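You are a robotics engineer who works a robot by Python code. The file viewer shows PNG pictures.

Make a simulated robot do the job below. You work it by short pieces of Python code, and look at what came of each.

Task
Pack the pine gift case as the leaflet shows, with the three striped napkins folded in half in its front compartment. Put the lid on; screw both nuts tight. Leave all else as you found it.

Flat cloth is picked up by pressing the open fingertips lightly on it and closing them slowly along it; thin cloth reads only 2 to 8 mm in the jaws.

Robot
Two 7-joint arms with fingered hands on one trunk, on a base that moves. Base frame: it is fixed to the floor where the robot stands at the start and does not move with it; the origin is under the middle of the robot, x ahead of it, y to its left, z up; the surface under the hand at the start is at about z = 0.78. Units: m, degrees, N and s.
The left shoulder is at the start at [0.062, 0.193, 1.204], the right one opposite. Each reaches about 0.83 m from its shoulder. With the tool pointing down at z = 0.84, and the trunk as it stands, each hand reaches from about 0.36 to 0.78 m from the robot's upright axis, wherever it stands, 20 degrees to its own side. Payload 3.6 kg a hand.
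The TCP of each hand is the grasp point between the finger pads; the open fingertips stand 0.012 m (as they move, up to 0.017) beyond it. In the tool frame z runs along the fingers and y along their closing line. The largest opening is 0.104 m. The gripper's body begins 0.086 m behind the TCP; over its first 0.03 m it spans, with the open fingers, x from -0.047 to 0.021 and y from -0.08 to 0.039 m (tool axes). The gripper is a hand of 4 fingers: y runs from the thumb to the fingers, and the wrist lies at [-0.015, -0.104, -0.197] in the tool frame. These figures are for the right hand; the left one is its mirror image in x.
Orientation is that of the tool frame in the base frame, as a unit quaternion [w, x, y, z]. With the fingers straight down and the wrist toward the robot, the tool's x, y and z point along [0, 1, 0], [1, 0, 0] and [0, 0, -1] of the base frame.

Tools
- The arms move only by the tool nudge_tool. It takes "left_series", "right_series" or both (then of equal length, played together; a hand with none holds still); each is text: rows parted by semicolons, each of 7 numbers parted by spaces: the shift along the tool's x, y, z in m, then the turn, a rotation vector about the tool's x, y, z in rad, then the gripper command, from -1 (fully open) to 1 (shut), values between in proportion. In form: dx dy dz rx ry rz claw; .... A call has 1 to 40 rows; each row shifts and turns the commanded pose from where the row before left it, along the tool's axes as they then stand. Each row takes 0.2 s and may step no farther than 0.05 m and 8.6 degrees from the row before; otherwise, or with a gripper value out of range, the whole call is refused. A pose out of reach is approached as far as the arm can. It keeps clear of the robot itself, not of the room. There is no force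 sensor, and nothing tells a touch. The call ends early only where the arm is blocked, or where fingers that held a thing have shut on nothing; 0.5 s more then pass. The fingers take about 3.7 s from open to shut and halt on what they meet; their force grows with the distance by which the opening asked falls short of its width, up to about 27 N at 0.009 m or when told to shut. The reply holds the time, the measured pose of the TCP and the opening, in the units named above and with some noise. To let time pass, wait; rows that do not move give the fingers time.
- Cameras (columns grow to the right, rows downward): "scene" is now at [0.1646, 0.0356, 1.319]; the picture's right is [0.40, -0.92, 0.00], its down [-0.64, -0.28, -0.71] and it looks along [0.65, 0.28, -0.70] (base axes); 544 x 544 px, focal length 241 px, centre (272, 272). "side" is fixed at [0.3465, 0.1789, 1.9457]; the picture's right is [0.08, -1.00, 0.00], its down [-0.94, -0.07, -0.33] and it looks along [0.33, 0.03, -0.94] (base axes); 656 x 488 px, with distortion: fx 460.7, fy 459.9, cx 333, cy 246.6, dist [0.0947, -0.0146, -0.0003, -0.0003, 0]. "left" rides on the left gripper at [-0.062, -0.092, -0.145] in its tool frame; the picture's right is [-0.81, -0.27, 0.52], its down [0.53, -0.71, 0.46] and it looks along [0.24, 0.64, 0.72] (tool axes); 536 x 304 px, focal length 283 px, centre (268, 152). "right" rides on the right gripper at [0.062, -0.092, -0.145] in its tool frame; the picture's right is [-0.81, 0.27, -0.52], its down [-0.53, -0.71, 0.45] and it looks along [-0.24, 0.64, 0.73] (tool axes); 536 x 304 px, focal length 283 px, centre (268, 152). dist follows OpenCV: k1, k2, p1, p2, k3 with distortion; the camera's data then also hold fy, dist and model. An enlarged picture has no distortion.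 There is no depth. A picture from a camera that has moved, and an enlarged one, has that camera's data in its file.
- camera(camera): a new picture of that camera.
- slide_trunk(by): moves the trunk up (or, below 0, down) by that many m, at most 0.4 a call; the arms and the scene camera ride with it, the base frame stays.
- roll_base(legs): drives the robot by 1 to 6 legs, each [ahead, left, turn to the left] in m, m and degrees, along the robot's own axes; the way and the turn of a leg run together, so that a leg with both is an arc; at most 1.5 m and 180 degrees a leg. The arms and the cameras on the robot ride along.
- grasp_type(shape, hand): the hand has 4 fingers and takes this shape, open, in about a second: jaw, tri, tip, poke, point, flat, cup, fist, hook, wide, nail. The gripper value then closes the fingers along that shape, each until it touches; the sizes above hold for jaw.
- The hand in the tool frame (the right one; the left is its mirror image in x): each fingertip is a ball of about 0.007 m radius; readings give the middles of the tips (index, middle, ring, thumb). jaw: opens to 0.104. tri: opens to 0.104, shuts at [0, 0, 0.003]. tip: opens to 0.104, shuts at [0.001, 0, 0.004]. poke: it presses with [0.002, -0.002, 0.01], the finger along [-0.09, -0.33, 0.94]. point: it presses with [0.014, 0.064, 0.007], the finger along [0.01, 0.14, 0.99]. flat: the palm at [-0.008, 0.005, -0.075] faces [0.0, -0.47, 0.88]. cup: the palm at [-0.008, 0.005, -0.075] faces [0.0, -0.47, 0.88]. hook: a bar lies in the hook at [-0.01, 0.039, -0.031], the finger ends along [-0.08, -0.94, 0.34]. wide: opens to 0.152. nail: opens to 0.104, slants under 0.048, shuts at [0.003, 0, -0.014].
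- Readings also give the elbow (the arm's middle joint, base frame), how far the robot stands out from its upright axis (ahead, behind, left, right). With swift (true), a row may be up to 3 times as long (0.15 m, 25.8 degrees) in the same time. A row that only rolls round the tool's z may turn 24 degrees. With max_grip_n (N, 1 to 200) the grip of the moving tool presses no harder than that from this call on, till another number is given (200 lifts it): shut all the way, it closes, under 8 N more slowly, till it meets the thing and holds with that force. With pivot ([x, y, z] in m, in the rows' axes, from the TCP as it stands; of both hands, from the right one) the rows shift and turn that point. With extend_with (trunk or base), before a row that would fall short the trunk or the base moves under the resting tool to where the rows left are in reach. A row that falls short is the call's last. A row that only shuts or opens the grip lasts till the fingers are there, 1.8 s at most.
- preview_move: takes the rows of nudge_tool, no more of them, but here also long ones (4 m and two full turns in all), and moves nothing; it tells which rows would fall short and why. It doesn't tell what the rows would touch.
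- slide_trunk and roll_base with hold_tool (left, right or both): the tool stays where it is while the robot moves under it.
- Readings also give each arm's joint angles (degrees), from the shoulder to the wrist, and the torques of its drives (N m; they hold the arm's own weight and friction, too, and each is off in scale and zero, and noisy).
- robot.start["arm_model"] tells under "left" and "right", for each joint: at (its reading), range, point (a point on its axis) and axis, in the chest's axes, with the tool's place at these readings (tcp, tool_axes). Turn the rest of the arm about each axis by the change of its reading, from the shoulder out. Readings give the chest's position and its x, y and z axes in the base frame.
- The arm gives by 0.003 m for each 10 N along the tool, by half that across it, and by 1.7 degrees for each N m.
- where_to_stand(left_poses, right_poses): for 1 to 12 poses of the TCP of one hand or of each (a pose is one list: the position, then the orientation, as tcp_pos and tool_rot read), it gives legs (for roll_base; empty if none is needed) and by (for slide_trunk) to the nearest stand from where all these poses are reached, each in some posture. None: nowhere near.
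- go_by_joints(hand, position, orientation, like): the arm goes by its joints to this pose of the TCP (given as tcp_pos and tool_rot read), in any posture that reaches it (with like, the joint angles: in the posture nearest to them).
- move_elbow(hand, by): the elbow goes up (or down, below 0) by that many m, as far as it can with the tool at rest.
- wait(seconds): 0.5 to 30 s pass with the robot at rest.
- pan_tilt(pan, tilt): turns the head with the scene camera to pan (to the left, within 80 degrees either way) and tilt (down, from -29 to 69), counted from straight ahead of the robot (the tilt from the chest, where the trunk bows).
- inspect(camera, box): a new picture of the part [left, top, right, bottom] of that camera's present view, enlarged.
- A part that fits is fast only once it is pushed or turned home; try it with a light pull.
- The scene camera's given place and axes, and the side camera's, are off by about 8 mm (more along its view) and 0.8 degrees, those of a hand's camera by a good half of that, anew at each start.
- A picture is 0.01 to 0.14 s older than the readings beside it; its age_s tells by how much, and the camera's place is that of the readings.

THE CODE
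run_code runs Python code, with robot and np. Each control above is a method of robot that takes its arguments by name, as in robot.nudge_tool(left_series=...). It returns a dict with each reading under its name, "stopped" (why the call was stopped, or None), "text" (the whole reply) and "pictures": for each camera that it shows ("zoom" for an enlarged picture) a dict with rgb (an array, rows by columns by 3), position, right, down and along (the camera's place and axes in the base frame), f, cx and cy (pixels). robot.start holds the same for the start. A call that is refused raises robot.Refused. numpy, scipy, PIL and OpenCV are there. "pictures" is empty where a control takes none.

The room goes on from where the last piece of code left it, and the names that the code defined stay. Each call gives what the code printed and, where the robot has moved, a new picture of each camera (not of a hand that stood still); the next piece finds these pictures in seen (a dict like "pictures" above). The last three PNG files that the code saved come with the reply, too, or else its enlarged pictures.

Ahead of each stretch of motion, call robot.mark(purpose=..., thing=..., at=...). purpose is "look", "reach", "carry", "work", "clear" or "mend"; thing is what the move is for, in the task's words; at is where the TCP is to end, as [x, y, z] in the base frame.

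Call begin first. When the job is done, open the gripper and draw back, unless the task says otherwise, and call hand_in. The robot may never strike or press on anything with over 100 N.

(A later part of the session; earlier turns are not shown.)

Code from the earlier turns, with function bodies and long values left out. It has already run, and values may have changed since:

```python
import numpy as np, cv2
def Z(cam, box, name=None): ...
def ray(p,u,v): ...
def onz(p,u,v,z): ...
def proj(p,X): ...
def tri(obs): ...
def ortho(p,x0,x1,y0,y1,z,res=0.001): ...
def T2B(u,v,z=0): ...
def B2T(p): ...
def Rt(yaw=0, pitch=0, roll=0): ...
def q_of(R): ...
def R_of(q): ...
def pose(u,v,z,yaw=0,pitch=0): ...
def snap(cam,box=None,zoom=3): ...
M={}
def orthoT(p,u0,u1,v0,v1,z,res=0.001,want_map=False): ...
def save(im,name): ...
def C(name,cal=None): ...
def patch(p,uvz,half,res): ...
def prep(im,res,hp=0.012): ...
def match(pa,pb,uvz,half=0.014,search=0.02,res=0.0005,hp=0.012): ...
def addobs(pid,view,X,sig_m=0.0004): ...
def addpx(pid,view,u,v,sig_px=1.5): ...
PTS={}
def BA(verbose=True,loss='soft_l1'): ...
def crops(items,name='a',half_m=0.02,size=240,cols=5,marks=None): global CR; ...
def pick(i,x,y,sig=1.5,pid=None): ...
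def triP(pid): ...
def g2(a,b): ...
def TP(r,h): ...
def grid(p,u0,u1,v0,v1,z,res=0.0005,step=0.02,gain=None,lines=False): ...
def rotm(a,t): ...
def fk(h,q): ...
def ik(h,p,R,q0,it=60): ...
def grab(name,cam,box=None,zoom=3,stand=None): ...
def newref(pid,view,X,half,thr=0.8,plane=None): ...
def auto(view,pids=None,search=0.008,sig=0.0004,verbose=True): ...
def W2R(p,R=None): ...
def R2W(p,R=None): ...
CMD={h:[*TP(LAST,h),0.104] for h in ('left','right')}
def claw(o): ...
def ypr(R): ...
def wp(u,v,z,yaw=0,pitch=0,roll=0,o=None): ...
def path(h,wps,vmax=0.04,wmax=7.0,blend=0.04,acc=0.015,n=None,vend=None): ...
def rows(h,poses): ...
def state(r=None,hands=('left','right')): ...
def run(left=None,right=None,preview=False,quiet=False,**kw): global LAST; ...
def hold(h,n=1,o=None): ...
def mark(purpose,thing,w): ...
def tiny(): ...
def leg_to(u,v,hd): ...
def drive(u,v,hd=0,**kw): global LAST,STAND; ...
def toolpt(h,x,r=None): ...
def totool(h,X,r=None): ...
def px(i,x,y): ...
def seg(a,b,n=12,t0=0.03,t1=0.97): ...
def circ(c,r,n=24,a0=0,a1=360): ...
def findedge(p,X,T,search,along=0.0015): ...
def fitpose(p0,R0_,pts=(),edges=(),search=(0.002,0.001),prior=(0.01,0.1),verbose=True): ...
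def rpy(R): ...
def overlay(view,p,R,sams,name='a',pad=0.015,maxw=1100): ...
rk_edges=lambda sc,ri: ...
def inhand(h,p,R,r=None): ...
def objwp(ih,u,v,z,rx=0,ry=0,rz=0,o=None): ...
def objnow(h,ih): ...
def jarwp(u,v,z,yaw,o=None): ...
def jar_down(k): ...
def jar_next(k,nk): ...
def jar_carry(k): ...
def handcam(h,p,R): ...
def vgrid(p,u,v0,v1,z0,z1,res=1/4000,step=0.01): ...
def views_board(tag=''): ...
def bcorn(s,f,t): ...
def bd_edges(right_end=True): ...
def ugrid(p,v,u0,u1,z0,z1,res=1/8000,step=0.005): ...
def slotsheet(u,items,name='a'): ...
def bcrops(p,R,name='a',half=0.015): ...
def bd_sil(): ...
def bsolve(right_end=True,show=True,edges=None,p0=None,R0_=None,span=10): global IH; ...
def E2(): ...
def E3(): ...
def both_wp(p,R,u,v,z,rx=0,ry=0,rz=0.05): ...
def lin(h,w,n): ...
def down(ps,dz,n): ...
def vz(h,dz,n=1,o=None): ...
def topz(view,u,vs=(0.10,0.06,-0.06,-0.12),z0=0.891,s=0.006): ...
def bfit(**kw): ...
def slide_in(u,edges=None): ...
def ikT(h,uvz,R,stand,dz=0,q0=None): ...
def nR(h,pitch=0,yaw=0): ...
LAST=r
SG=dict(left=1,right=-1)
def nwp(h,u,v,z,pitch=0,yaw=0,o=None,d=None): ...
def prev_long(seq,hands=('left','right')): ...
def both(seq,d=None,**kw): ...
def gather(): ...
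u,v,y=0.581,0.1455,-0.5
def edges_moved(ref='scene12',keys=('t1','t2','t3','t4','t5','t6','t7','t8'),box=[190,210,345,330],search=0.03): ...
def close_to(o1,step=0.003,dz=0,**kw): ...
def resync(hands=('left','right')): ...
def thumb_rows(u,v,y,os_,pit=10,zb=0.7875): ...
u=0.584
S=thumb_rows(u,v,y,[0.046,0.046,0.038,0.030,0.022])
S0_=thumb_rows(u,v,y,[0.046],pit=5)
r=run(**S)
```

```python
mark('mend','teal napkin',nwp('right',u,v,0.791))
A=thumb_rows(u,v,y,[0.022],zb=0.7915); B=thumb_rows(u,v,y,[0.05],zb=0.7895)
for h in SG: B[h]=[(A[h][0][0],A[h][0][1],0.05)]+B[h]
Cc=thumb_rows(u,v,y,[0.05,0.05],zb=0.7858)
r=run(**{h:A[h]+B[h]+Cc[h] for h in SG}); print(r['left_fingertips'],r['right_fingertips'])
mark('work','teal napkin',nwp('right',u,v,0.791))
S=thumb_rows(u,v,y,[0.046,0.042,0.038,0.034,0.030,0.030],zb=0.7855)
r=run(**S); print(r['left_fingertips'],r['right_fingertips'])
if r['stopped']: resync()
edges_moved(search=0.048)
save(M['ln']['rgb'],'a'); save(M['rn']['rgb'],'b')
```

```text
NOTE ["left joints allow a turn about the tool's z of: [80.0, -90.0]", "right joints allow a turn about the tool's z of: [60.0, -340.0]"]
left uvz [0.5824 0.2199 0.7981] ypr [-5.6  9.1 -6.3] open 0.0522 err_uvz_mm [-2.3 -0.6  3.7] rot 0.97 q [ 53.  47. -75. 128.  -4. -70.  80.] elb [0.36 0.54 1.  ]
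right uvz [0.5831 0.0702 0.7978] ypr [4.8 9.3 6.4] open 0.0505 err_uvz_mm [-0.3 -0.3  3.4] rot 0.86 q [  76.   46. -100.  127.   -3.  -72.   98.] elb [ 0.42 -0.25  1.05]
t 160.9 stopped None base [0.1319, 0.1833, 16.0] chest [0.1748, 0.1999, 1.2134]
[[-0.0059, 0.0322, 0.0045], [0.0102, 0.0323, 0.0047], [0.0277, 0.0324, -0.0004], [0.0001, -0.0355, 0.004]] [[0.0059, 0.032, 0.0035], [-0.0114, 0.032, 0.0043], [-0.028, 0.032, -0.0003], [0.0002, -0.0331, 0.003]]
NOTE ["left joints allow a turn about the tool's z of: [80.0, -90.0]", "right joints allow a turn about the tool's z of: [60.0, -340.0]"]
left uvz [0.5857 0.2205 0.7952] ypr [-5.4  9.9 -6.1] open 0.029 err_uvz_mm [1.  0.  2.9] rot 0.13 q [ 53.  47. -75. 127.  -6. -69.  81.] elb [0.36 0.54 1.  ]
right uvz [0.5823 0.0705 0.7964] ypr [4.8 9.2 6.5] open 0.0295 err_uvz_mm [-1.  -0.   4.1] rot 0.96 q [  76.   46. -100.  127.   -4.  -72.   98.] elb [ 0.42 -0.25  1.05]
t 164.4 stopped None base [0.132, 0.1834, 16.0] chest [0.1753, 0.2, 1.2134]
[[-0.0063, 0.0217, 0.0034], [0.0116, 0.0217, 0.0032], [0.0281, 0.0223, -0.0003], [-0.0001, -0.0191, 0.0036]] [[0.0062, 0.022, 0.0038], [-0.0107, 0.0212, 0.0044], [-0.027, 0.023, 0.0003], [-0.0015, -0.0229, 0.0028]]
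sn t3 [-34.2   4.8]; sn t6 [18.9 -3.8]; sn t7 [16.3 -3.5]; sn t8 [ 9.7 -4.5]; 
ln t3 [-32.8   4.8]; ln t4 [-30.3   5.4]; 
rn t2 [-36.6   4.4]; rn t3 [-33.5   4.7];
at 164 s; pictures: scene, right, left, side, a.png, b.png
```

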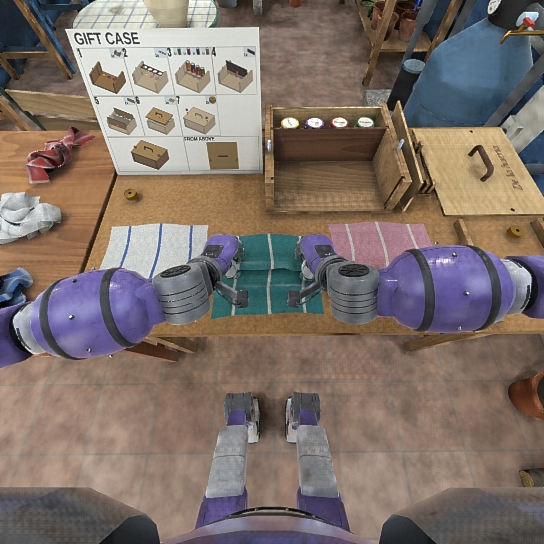

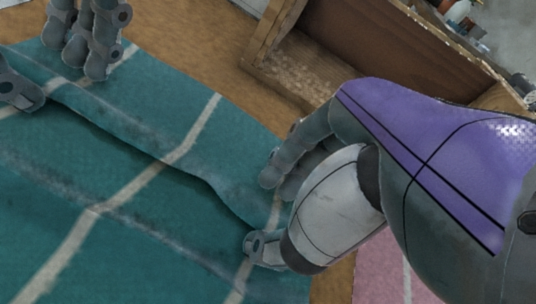

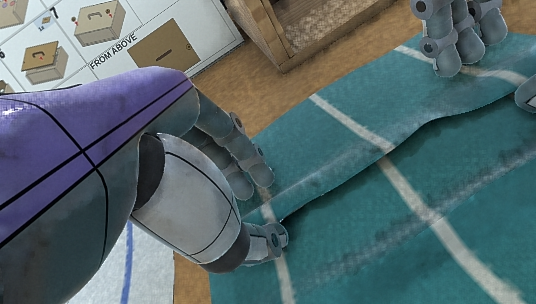

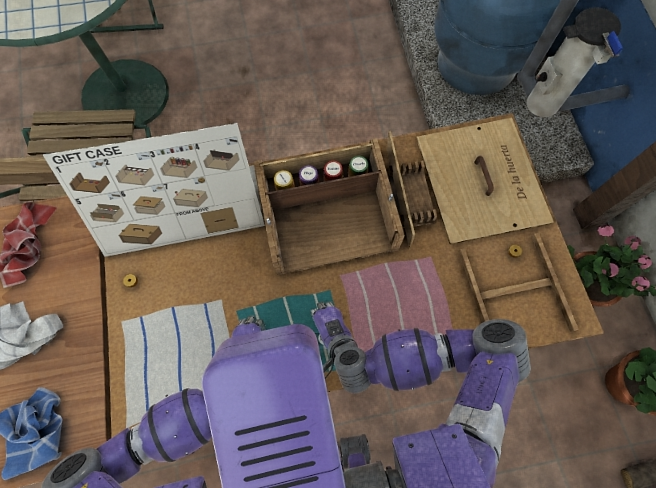

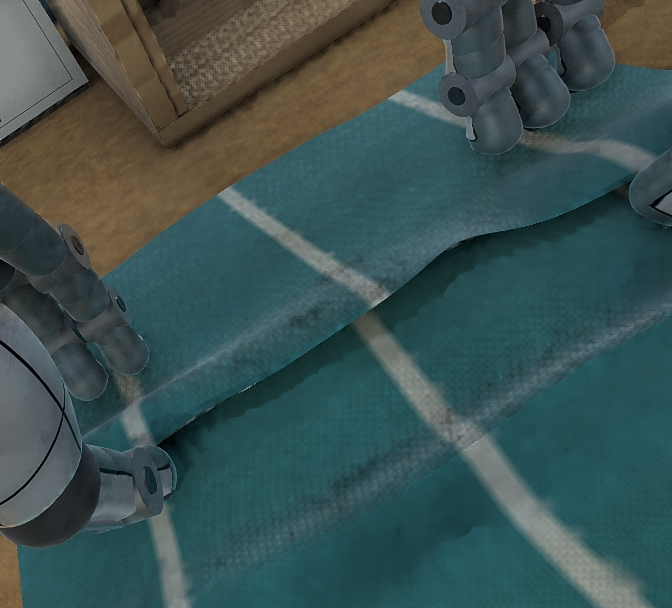

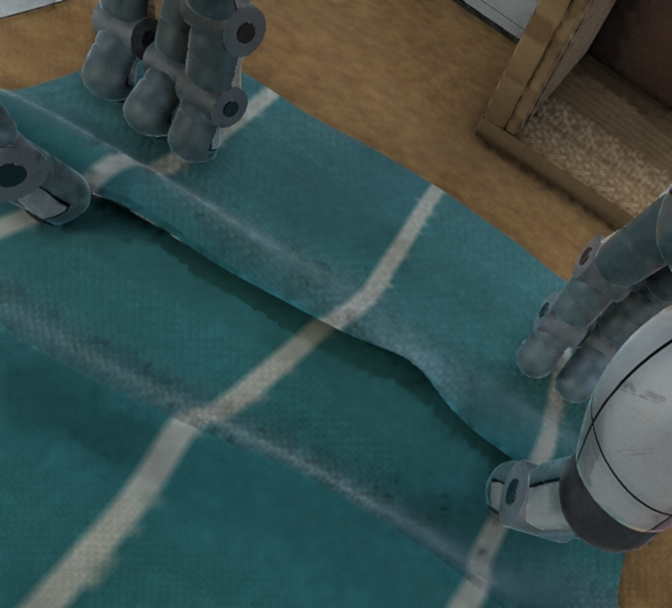

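```python
mark('mend','teal napkin',nwp('right',0.65,v,0.794))
def nrow(u,v,z,pit,y,o): return {h:[(*nwp(h,u,v,z,pit,y)[:2],o)] for h in SG}
def cat(*L): return {h:sum([l[h] for l in L],[]) for h in SG}
S=cat(nrow(0.584,v,0.803,8,y,0.03),nrow(0.59,v,0.812,5,y,0.104),nrow(0.60,v,0.812,3.5,y,0.104),nrow(0.609,v,0.812,3.5,y,0.104),nrow(0.609,v,0.812,3.5,y,0.104),nrow(0.609,v,0.812,3.5,y,0.104))
r=run(**S); print(r['left_fingertips'],r['right_fingertips'])
edges_moved(search=0.048)
save(np.hstack([grid(C(vw),0.44,0.70,0.0,0.29,0.783,1/1300,step=0.02) for vw in ('sn','ln','rn')]),'a'); save(M['rn']['rgb'],'b')
```

```text
NOTE ["left joints allow a turn about the tool's z of: [60.0, -100.0]", "right joints allow a turn about the tool's z of: [100.0, -70.0]"]
left uvz [0.6093 0.2202 0.8114] ypr [-5.3  3.4 -6.1] open 0.104 err_uvz_mm [-0.4 -0.3 -0.6] rot 0.22 q [ 61.  45. -73. 124.  10. -72.  76.] elb [0.39 0.54 1.02]
right uvz [0.609  0.0701 0.8115] ypr [4.4 3.4 6. ] open 0.0988 err_uvz_mm [ 0.7 -0.4 -0.5] rot 0.15 q [ 82.  44. -98. 124.  12. -70.  93.] elb [ 0.44 -0.25  1.07]
t 166.0 stopped None base [0.1319, 0.1834, 16.0] chest [0.1761, 0.2004, 1.2135]
[[-0.0065, 0.0589, 0.0038], [0.0105, 0.0593, 0.0033], [0.0277, 0.0601, 0.0005], [0.0001, -0.0587, 0.002]] [[0.0065, 0.059, 0.0025], [-0.0107, 0.0592, 0.0037], [-0.0284, 0.0604, -0.0003], [-0.0003, -0.0599, 0.0011]]
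sn t2 [-38.5   4. ]; sn t3 [-34.1   4.8]; sn t4 [-32.   6.]; sn t6 [19.  -3.8]; sn t7 [16.3 -3.6]; sn t8 [ 9.8 -4.6]; 
ln t2 [-37.1   4.6]; ln t3 [-33.6   4.8]; ln t4 [-31.1   5.6]; ln t5 [-29.    5.4]; 
rn t1 [-39.8   4.2]; rn t2 [-37.4   4.2]; rn t3 [-33.8   4.6]; rn t4 [-31.3   5.6];
at 166 s; pictures: scene, right, left, side, a.png, b.png
```

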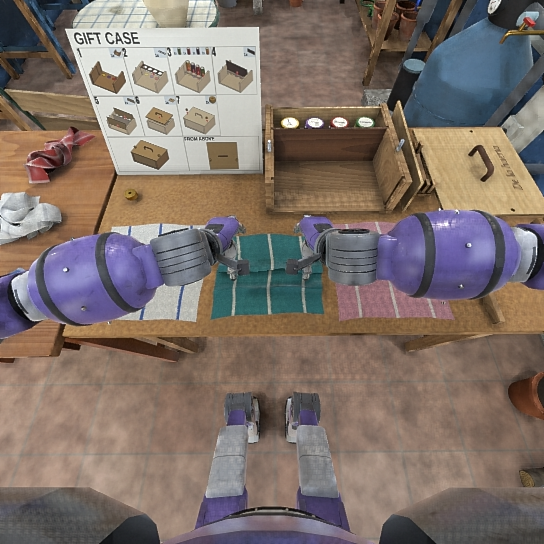

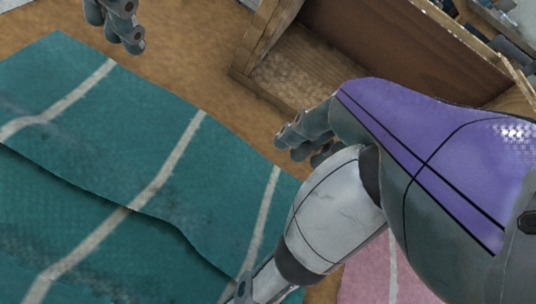

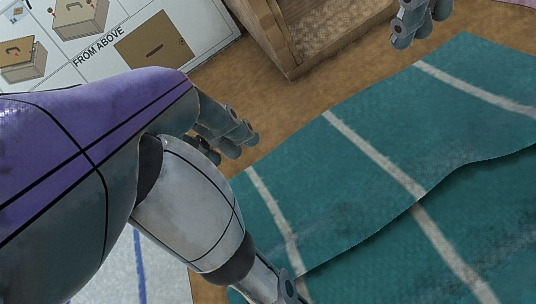

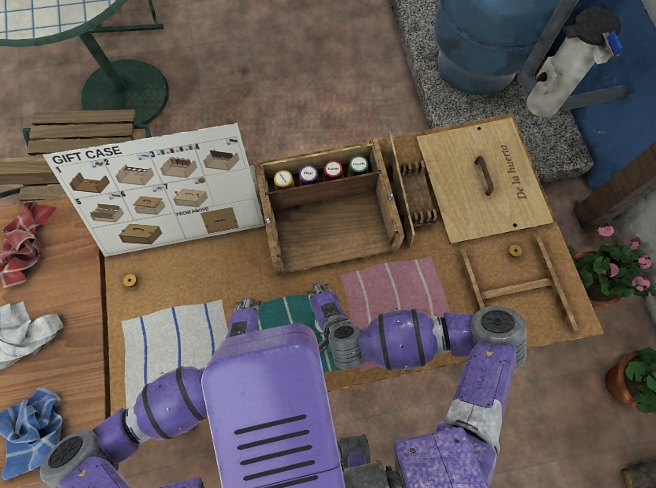

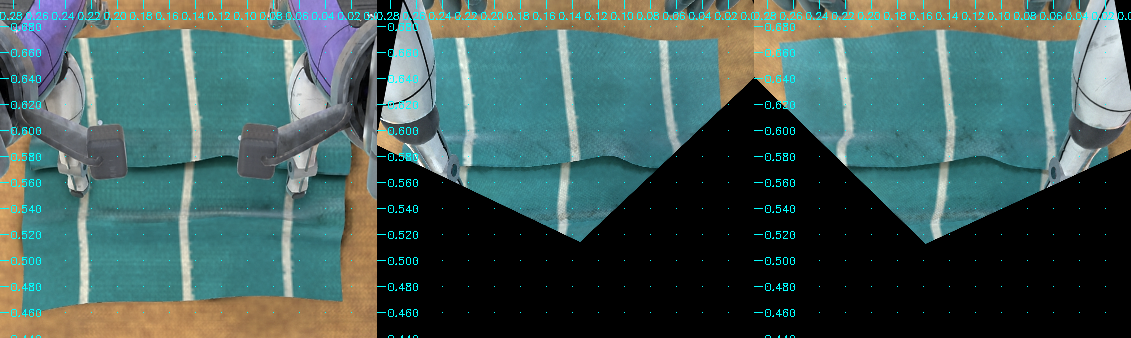

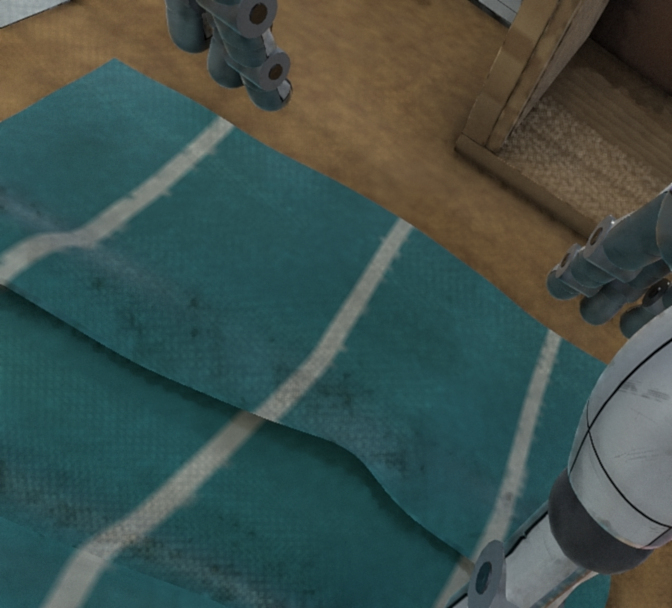

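```python
mark('mend','teal napkin',nwp('right',0.635,v,0.796))
S=cat(nrow(0.595,v,0.808,0,y,0.104),nrow(0.585,v,0.802,-3.5,y,0.104),nrow(0.584,v,0.7975,-3.5,y,0.104),nrow(0.584,v,0.7957,-3.5,y,0.104))
r=run(**S)
S=cat(*[nrow(uu,v,0.7957,-3.5,y,0.104) for uu in np.linspace(0.584,0.634,9)[1:]])
r=run(**S); print(r['left_fingertips'],r['right_fingertips'])
edges_moved(search=0.03)
save(np.hstack([grid(C(vw),0.44,0.74,0.0,0.29,0.783,1/1300,step=0.02) for vw in ('sn','ln','rn')]),'a'); save(M['rn']['rgb'],'b')
```

```text
NOTE ["left joints allow a turn about the tool's z of: [60.0, -50.0]", "right joints allow a turn about the tool's z of: [100.0, -60.0]"]
left uvz [0.5847 0.2209 0.7965] ypr [-5.3 -3.5 -6. ] open 0.1037 err_uvz_mm [-0.   0.4  0.8] rot 0.21 q [ 60.  45. -73. 124.  16. -74.  74.] elb [0.39 0.53 1.01]
right uvz [0.5841 0.0703 0.797 ] ypr [ 4.4 -3.3  6. ] open 0.0988 err_uvz_mm [ 0.8 -0.2  1.3] rot 0.24 q [ 82.  44. -97. 124.  18. -71.  91.] elb [ 0.44 -0.25  1.07]
t 167.0 stopped None base [0.1319, 0.1834, 16.0] chest [0.1755, 0.2002, 1.2136]
NOTE ["left joints allow a turn about the tool's z of: [220.0, -110.0]", "right joints allow a turn about the tool's z of: [110.0, -60.0]"]
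left uvz [0.6334 0.2207 0.7963] ypr [-5.4 -3.2 -6. ] open 0.104 err_uvz_mm [-1.3  0.2  0.6] rot 0.33 q [ 64.  42. -70. 115.  22. -70.  69.] elb [0.41 0.52 1.02]
right uvz [0.6323 0.0707 0.7968] ypr [ 4.4 -3.3  6. ] open 0.097 err_uvz_mm [-1.1  0.2  1.1] rot 0.24 q [ 85.  42. -96. 115.  24. -65.  87.] elb [ 0.46 -0.24  1.08]
t 169.1 stopped None base [0.1319, 0.1834, 16.0] chest [0.175, 0.2001, 1.2136]
[[-0.0065, 0.0589, 0.0038], [0.0106, 0.0593, 0.0038], [0.0277, 0.0601, 0.0005], [0.0001, -0.0587, 0.002]] [[0.0065, 0.059, 0.0025], [-0.0105, 0.062, 0.004], [-0.0284, 0.0604, -0.0003], [0.0, -0.0599, 0.0009]]
sn t3 [8.3 6.5]; sn t6 [25.2  6.4]; sn t8 [ 15.8 -11.7]; 
ln t3 [9.3 6.6]; 
rn t3 [8.7 6.3];
at 177 s; pictures: scene, right, left, side, a.png, b.png
```

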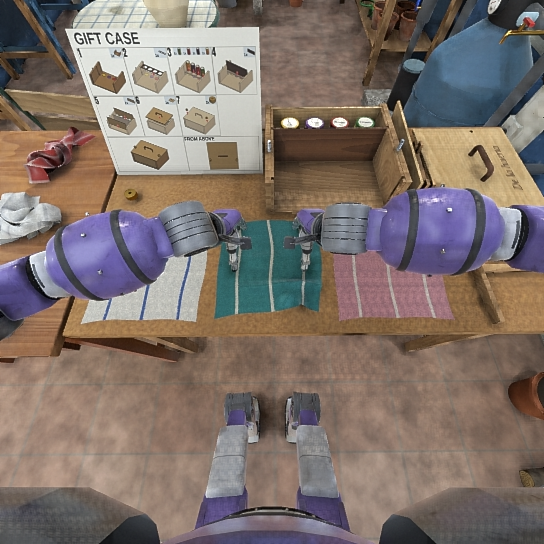

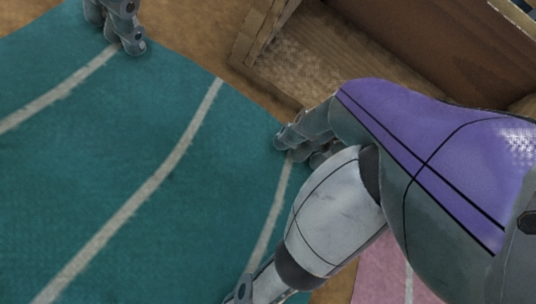

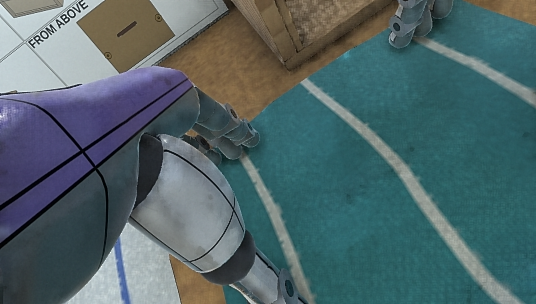

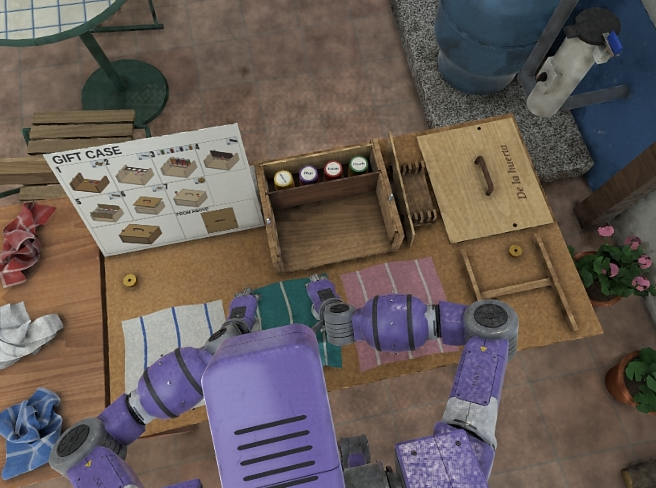

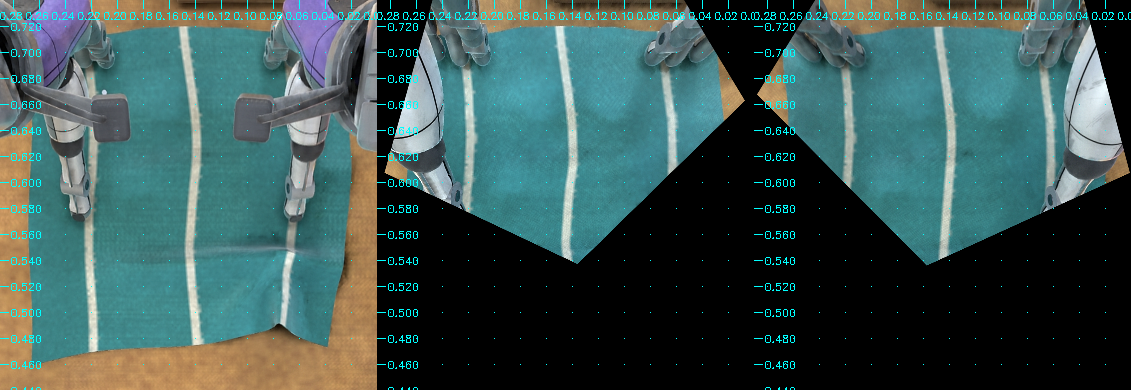

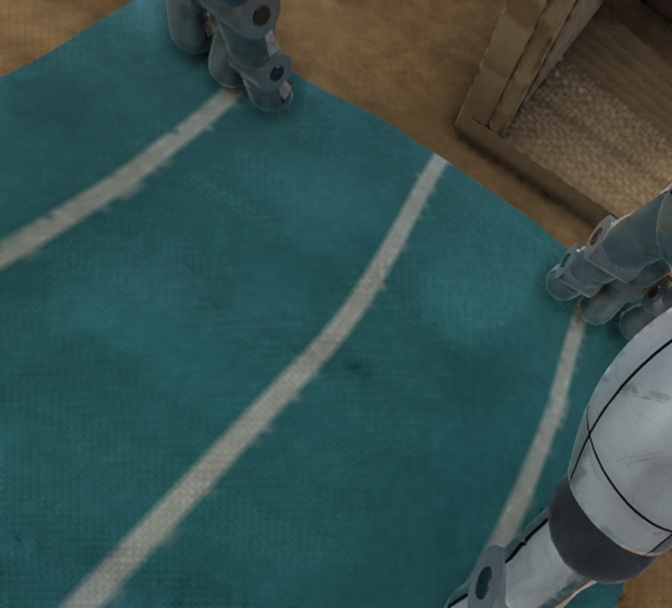

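```python
def frow(uf,v,z,pit,y,o): return nrow(uf-(o/2+0.007),v,z,pit,y,o)   # uf: u of the finger tips
v,y=0.145,-1.5
UF=0.617; DL=0.032; ZP=0.7915
mark('reach','teal napkin',nwp('right',UF-0.047,v,ZP))
S=cat(nrow(0.632,v,0.805,-2,-0.5,0.082),nrow(0.615,v,0.812,0,-1,0.082),nrow(0.595,v,0.812,1,y,0.082),frow(UF+0.008,v,0.808,1.3,y,0.082),frow(UF,v,0.800,1.3,y,0.082),frow(UF,v,0.795,1.3,y,0.082),frow(UF,v,ZP,1.3,y,0.082))
r=run(**S); print(r['left_fingertips'],r['right_fingertips'])
mark('work','teal napkin',nwp('right',UF-0.047,v,ZP))
S=cat(*[frow(UF-d,v,ZP,1.3,y,0.082-d) for d in np.arange(0.004,DL+1e-6,0.004)])
r=run(**S); print(r['left_fingertips'],r['right_fingertips'])
if r['stopped']: resync()
def napview(u0=0.44,u1=0.74,v0=0.0,v1=0.29,box=[190,205,345,330]):
    grab('sn','scene',box,4); grab('ln','left',[200,0,536,304],2); grab('rn','right',[0,0,336,304],2)
    save(np.hstack([grid(C(vw),u0,u1,v0,v1,0.783,1/1300,step=0.02) for vw in ('sn','ln','rn')]),'a'); save(M['rn']['rgb'],'b')
napview()
```

```text
NOTE ["left joints allow a turn about the tool's z of: [60.0, -50.0]", "right joints allow a turn about the tool's z of: [90.0, -80.0]"]
left uvz [0.5704 0.2209 0.7923] ypr [-6.4  1.2 -6. ] open 0.083 err_uvz_mm [-0.5  0.9  0.8] rot 0.14 q [ 56.  47. -75. 127.   7. -72.  77.] elb [0.38 0.54 1.01]
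right uvz [0.5673 0.0704 0.7927] ypr [3.5 1.1 6.1] open 0.086 err_uvz_mm [0.2 0.3 1.2] rot 0.24 q [  79.   45. -100.  127.    8.  -74.   97.] elb [ 0.43 -0.25  1.06]
t 180.1 stopped None base [0.1319, 0.1834, 16.0] chest [0.1761, 0.2005, 1.2128]
[[-0.006, 0.0481, 0.0042], [0.0113, 0.0479, 0.004], [0.0284, 0.0495, -0.0002], [0.0002, -0.0485, 0.0027]] [[0.0055, 0.0479, 0.0056], [-0.0107, 0.0484, 0.0037], [-0.0279, 0.0474, -0.0002], [0.0006, -0.0464, 0.0042]]
NOTE ["left joints allow a turn about the tool's z of: [60.0, -50.0]", "right joints allow a turn about the tool's z of: [80.0, -80.0]"]
left uvz [0.5563 0.2207 0.7928] ypr [-6.4  1.3 -6.1] open 0.052 err_uvz_mm [1.3 0.7 1.3] rot 0.15 q [ 55.  48. -75. 130.   5. -73.  78.] elb [0.37 0.54 1.01]
right uvz [0.5532 0.0705 0.7921] ypr [3.5 1.5 6.1] open 0.0387 err_uvz_mm [2.2 0.4 0.6] rot 0.2 q [  77.   45. -101.  130.    5.  -76.   98.] elb [ 0.43 -0.25  1.05]
t 182.4 stopped None base [0.1319, 0.1834, 16.0] chest [0.1765, 0.2005, 1.2127]
[[-0.0065, 0.0309, 0.0041], [0.0113, 0.0326, 0.0042], [0.0273, 0.0326, 0.0], [-0.0006, -0.0352, 0.0033]] [[0.0057, 0.022, 0.0033], [-0.0116, 0.033, 0.0029], [-0.0272, 0.0291, -0.0004], [0.0018, -0.0112, -0.0017]]
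at 184 s; pictures: scene, right, left, side, a.png, b.png
```

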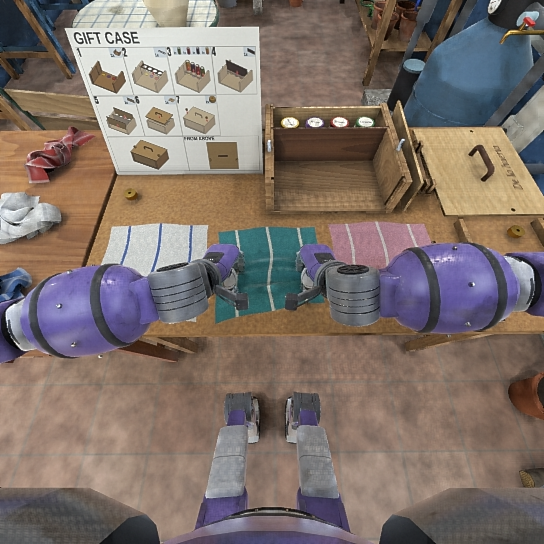

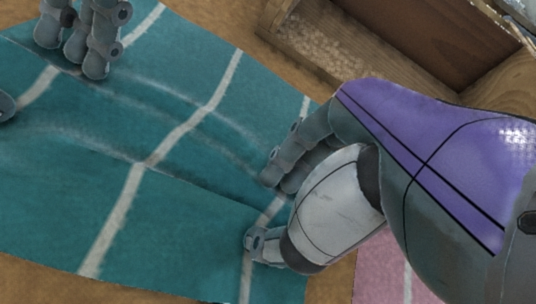

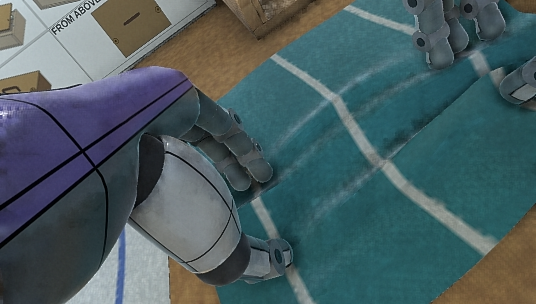

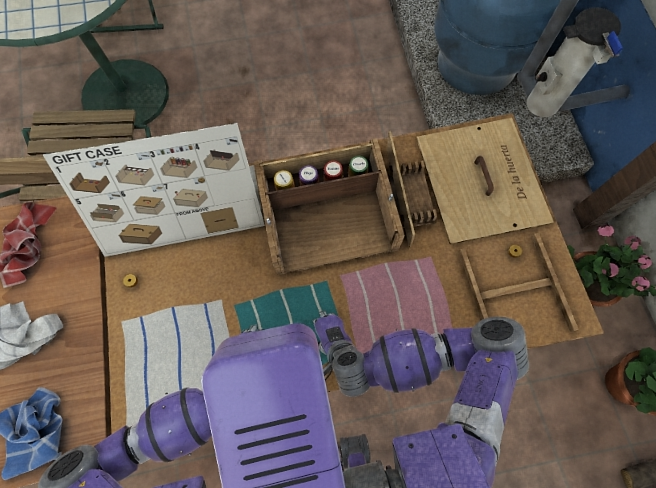

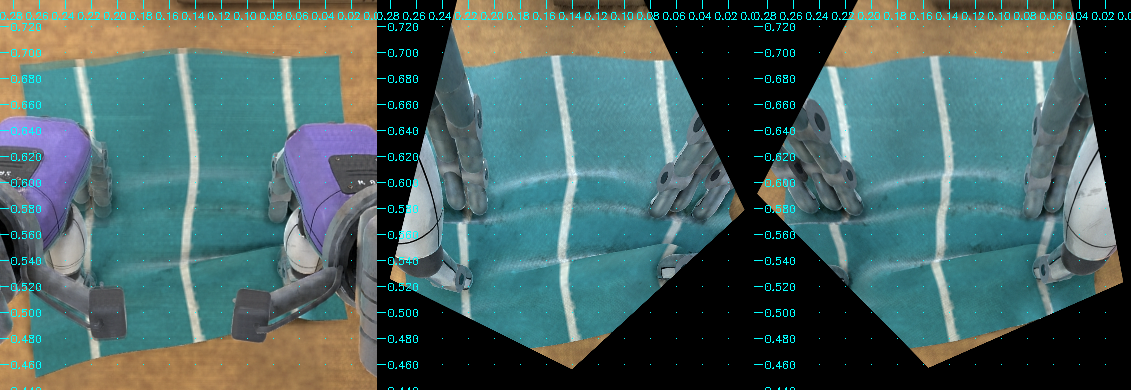

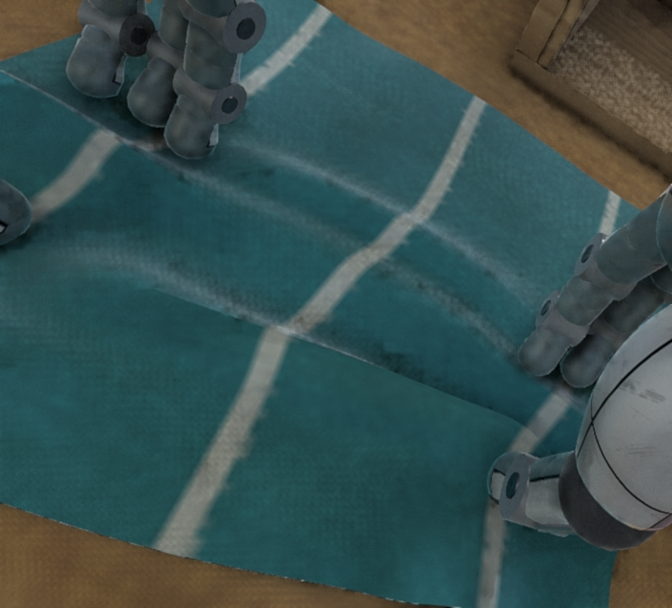

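```python
r=robot.camera(camera='right'); 
mark('mend','teal napkin',nwp('right',0.545,v,ZP))
uf=UF-DL
ps=[frow(uf,v,ZP,1.3,y,o)['right'][0] for o in (0.05,0.056,0.062,0.068,0.074,0.074)]
r=run(right=ps); print(r['right_fingertips'])
if r['stopped']: resync(['right'])
napview()
```

```text
NOTE ["right joints allow a turn about the tool's z of: [50.0, -80.0]"]
right uvz [0.5394 0.0707 0.7922] ypr [3.5 1.3 6.2] open 0.077 err_uvz_mm [0.4 0.7 0.7] rot 0.21 q [  76.   46. -101.  131.    4.  -77.   98.] elb [ 0.42 -0.25  1.05]
t 185.2 stopped None base [0.1319, 0.1834, 16.0] chest [0.1759, 0.2004, 1.2127]
[[0.0056, 0.0435, 0.0047], [-0.0103, 0.0452, 0.0031], [-0.0276, 0.0445, -0.0006], [0.0003, -0.0512, 0.0019]]
at 185 s; pictures: scene, right, side, a.png, b.png
```

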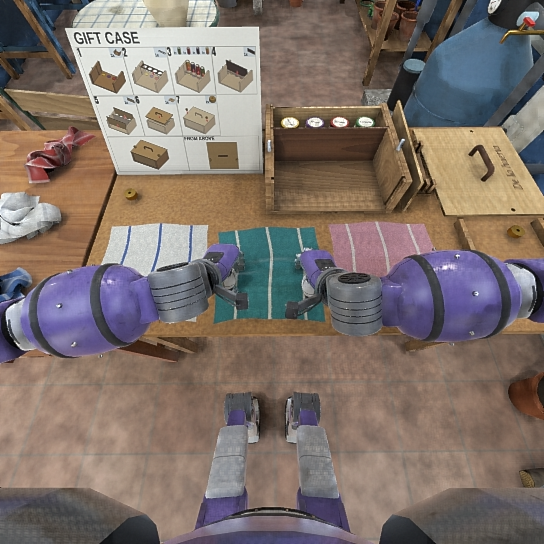

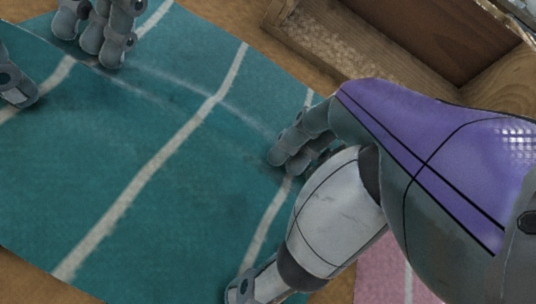

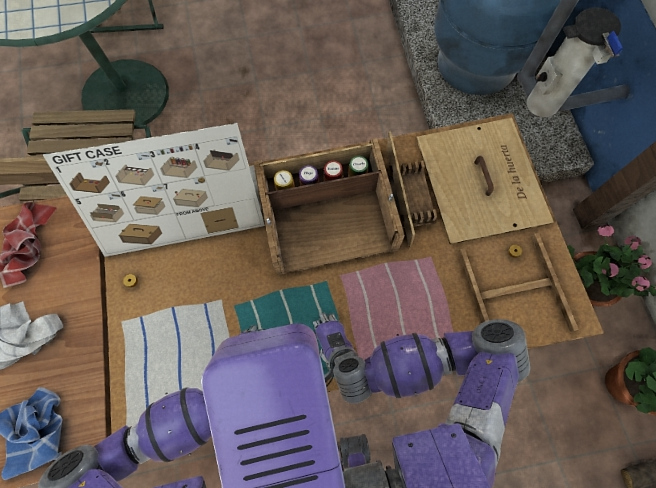

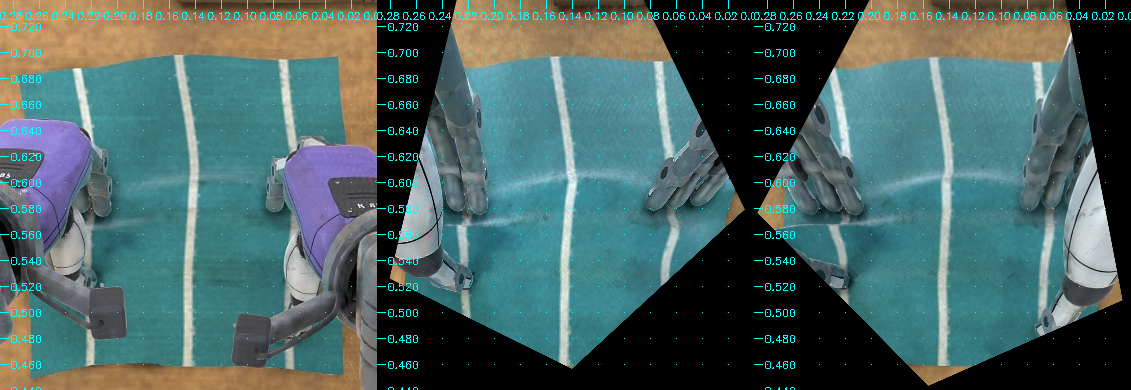

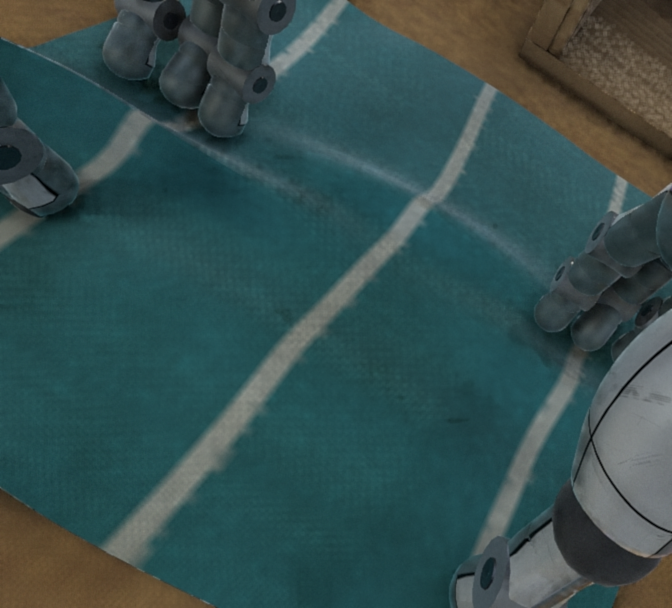

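```python
mark('work','teal napkin',nwp('right',0.545,v,ZP))
pr=[frow(uf-d,v,ZP-0.0004,1.3,y,0.074-d)['right'][0] for d in (0.004,0.008,0.012,0.016)]
pl=[frow(uf-d,v,ZP-0.0002,2,y,0.05-d)['left'][0] for d in (0.0,0.0,0.004,0.007)]
r=run(left=pl,right=pr); print(r['left_fingertips'],r['right_fingertips'])
if r['stopped']: resync()
napview(); save(M['ln']['rgb'],'c')
```

```text
NOTE ["left joints allow a turn about the tool's z of: [70.0, -80.0]", "right joints allow a turn about the tool's z of: [80.0, -350.0]"]
left uvz [0.5518 0.2205 0.7928] ypr [-6.4  1.7 -6.1] open 0.042 err_uvz_mm [0.3 0.5 1.5] rot 0.36 q [ 54.  48. -75. 130.   3. -74.  78.] elb [0.37 0.55 1.01]
right uvz [0.5324 0.0709 0.7922] ypr [3.5 1.4 6.2] open 0.05 err_uvz_mm [1.4 0.9 1.1] rot 0.21 q [  76.   45. -103.  132.    3.  -78.   99.] elb [ 0.42 -0.25  1.05]
t 186.6 stopped None base [0.132, 0.1834, 16.0] chest [0.1758, 0.2004, 1.2134]
[[-0.006, 0.0272, 0.0039], [0.0112, 0.0282, 0.0039], [0.027, 0.0295, -0.001], [-0.0004, -0.0266, 0.0032]] [[0.006, 0.0355, 0.0045], [-0.0102, 0.0338, 0.0031], [-0.0271, 0.0357, -0.0004], [0.0002, -0.0307, 0.0023]]
at 187 s; pictures: scene, right, side, a.png, b.png, c.png
```

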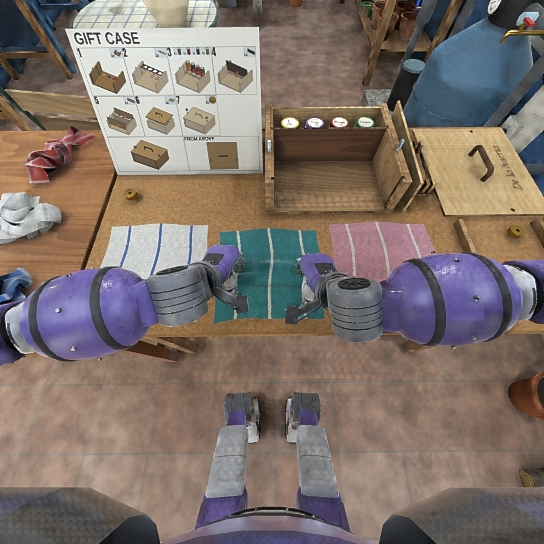

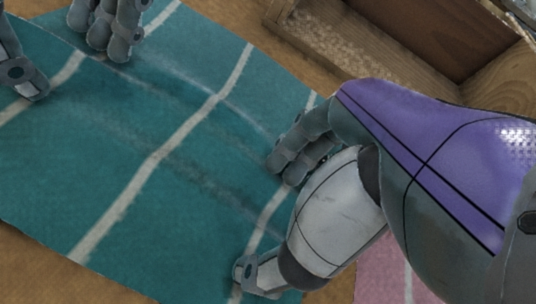

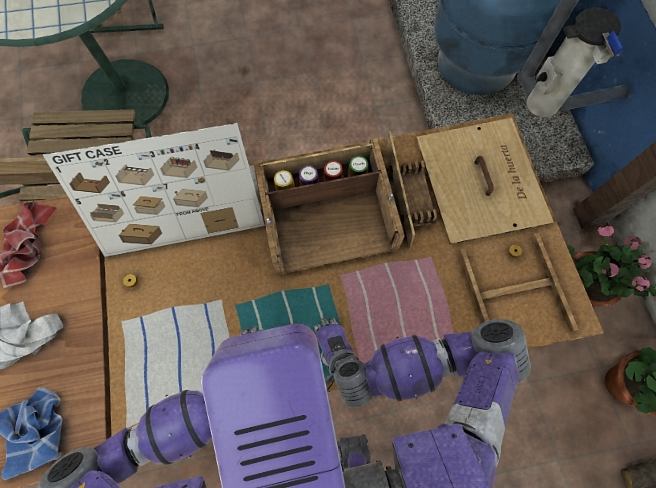

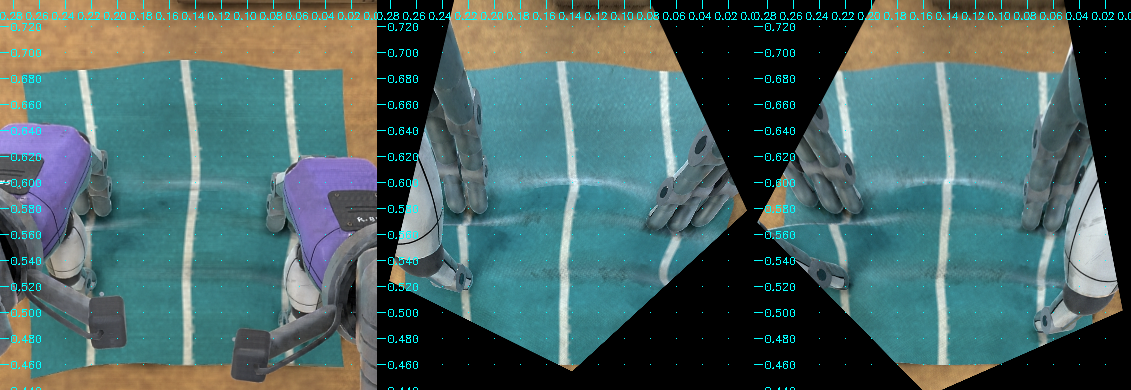

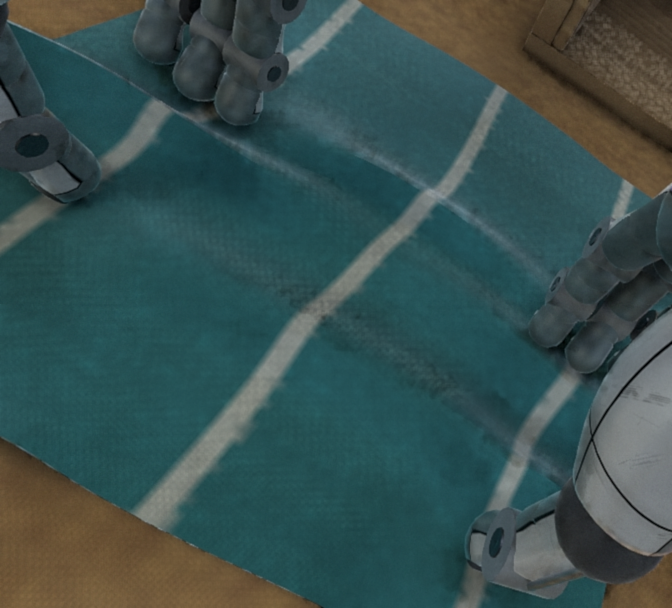

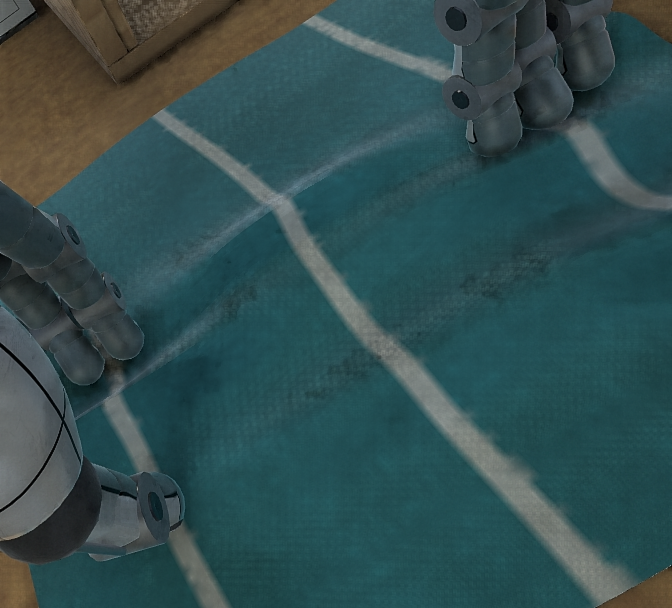

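```python
grab('rz','right',[0,0,150,110],5); grab('lz','left',[390,0,536,110],5)
save(np.clip(M['rz']['rgb']*1.6,0,255).astype(np.uint8),'a'); save(np.clip(M['lz']['rgb']*1.6,0,255).astype(np.uint8),'b')
save(ugrid(C('rz'),0.214,0.50,0.61,0.775,0.835,1/9000,0.005),'c')
```

```text
at 187 s; pictures: a.png, b.png, c.png
```

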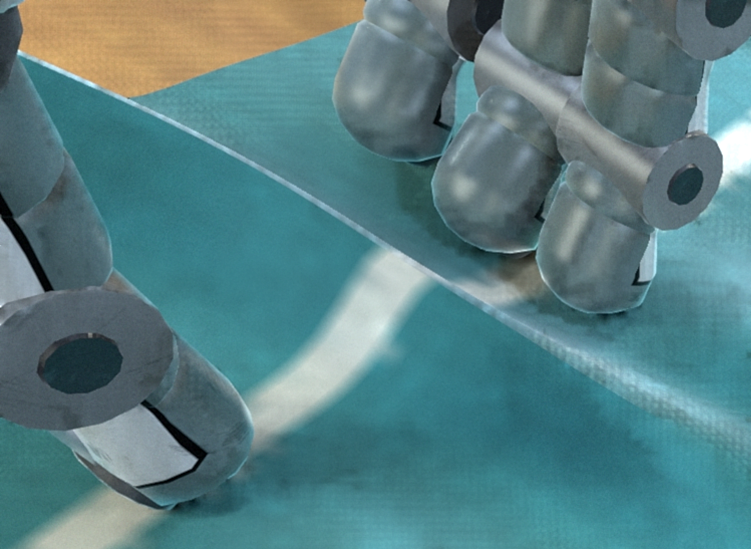

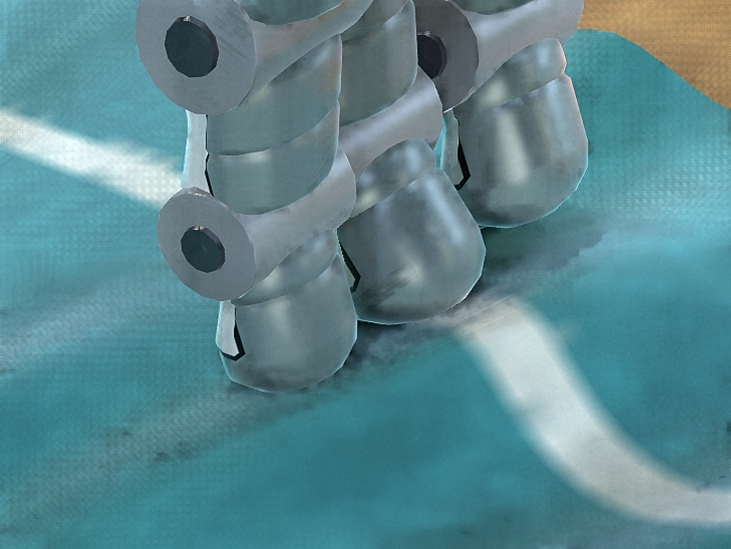

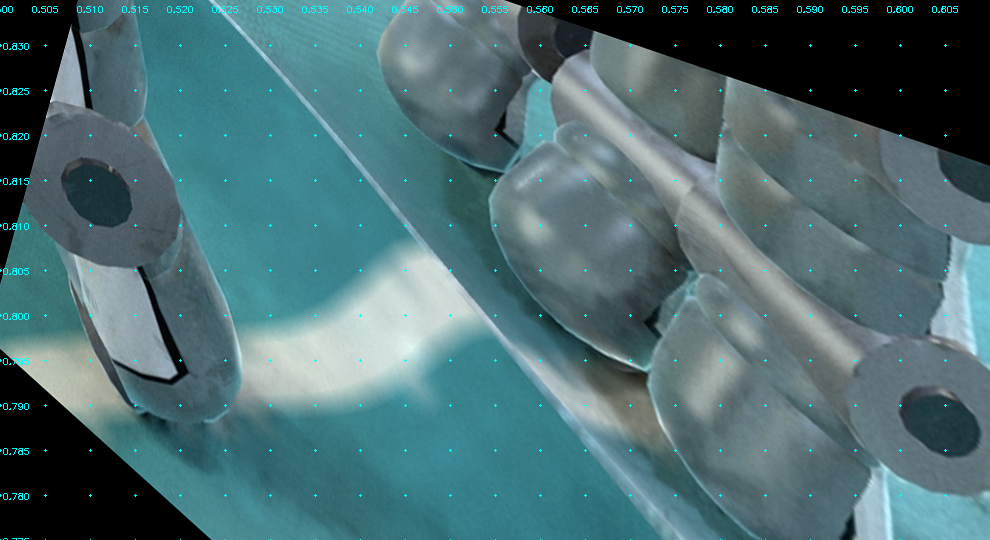

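```python
mark('mend','teal napkin',nwp('right',0.574,v,ZP))
def r1(u,z,o,pit=1.3): return nrow(u,v,z,pit,y,o)['right'][0]
ps=[r1(0.533,0.80,0.058),r1(0.538,0.812,0.05),r1(0.552,0.818,0.044),r1(0.568,0.816,0.044),r1(0.574,0.808,0.044),r1(0.574,0.80,0.044),r1(0.574,0.795,0.044),r1(0.574,0.7912,0.044)]
r=run(right=ps); print(r['right_fingertips'])
napview(); save(M['ln']['rgb'],'c')
```

```text
NOTE ["right joints allow a turn about the tool's z of: [90.0, -80.0]"]
right uvz [0.5726 0.0698 0.7926] ypr [3.5 1.3 6.1] open 0.0445 err_uvz_mm [ 0.6 -0.2  1.4] rot 0.11 q [  79.   45. -100.  126.    8.  -73.   96.] elb [ 0.43 -0.25  1.06]
t 189.1 stopped None base [0.1319, 0.1834, 16.0] chest [0.1758, 0.2002, 1.2135]
[[0.0065, 0.028, 0.0039], [-0.0117, 0.0279, 0.0036], [-0.027, 0.03, 0.0006], [0.0005, -0.03, 0.0023]]
at 189 s; pictures: scene, right, left, side, a.png, b.png, c.png
```

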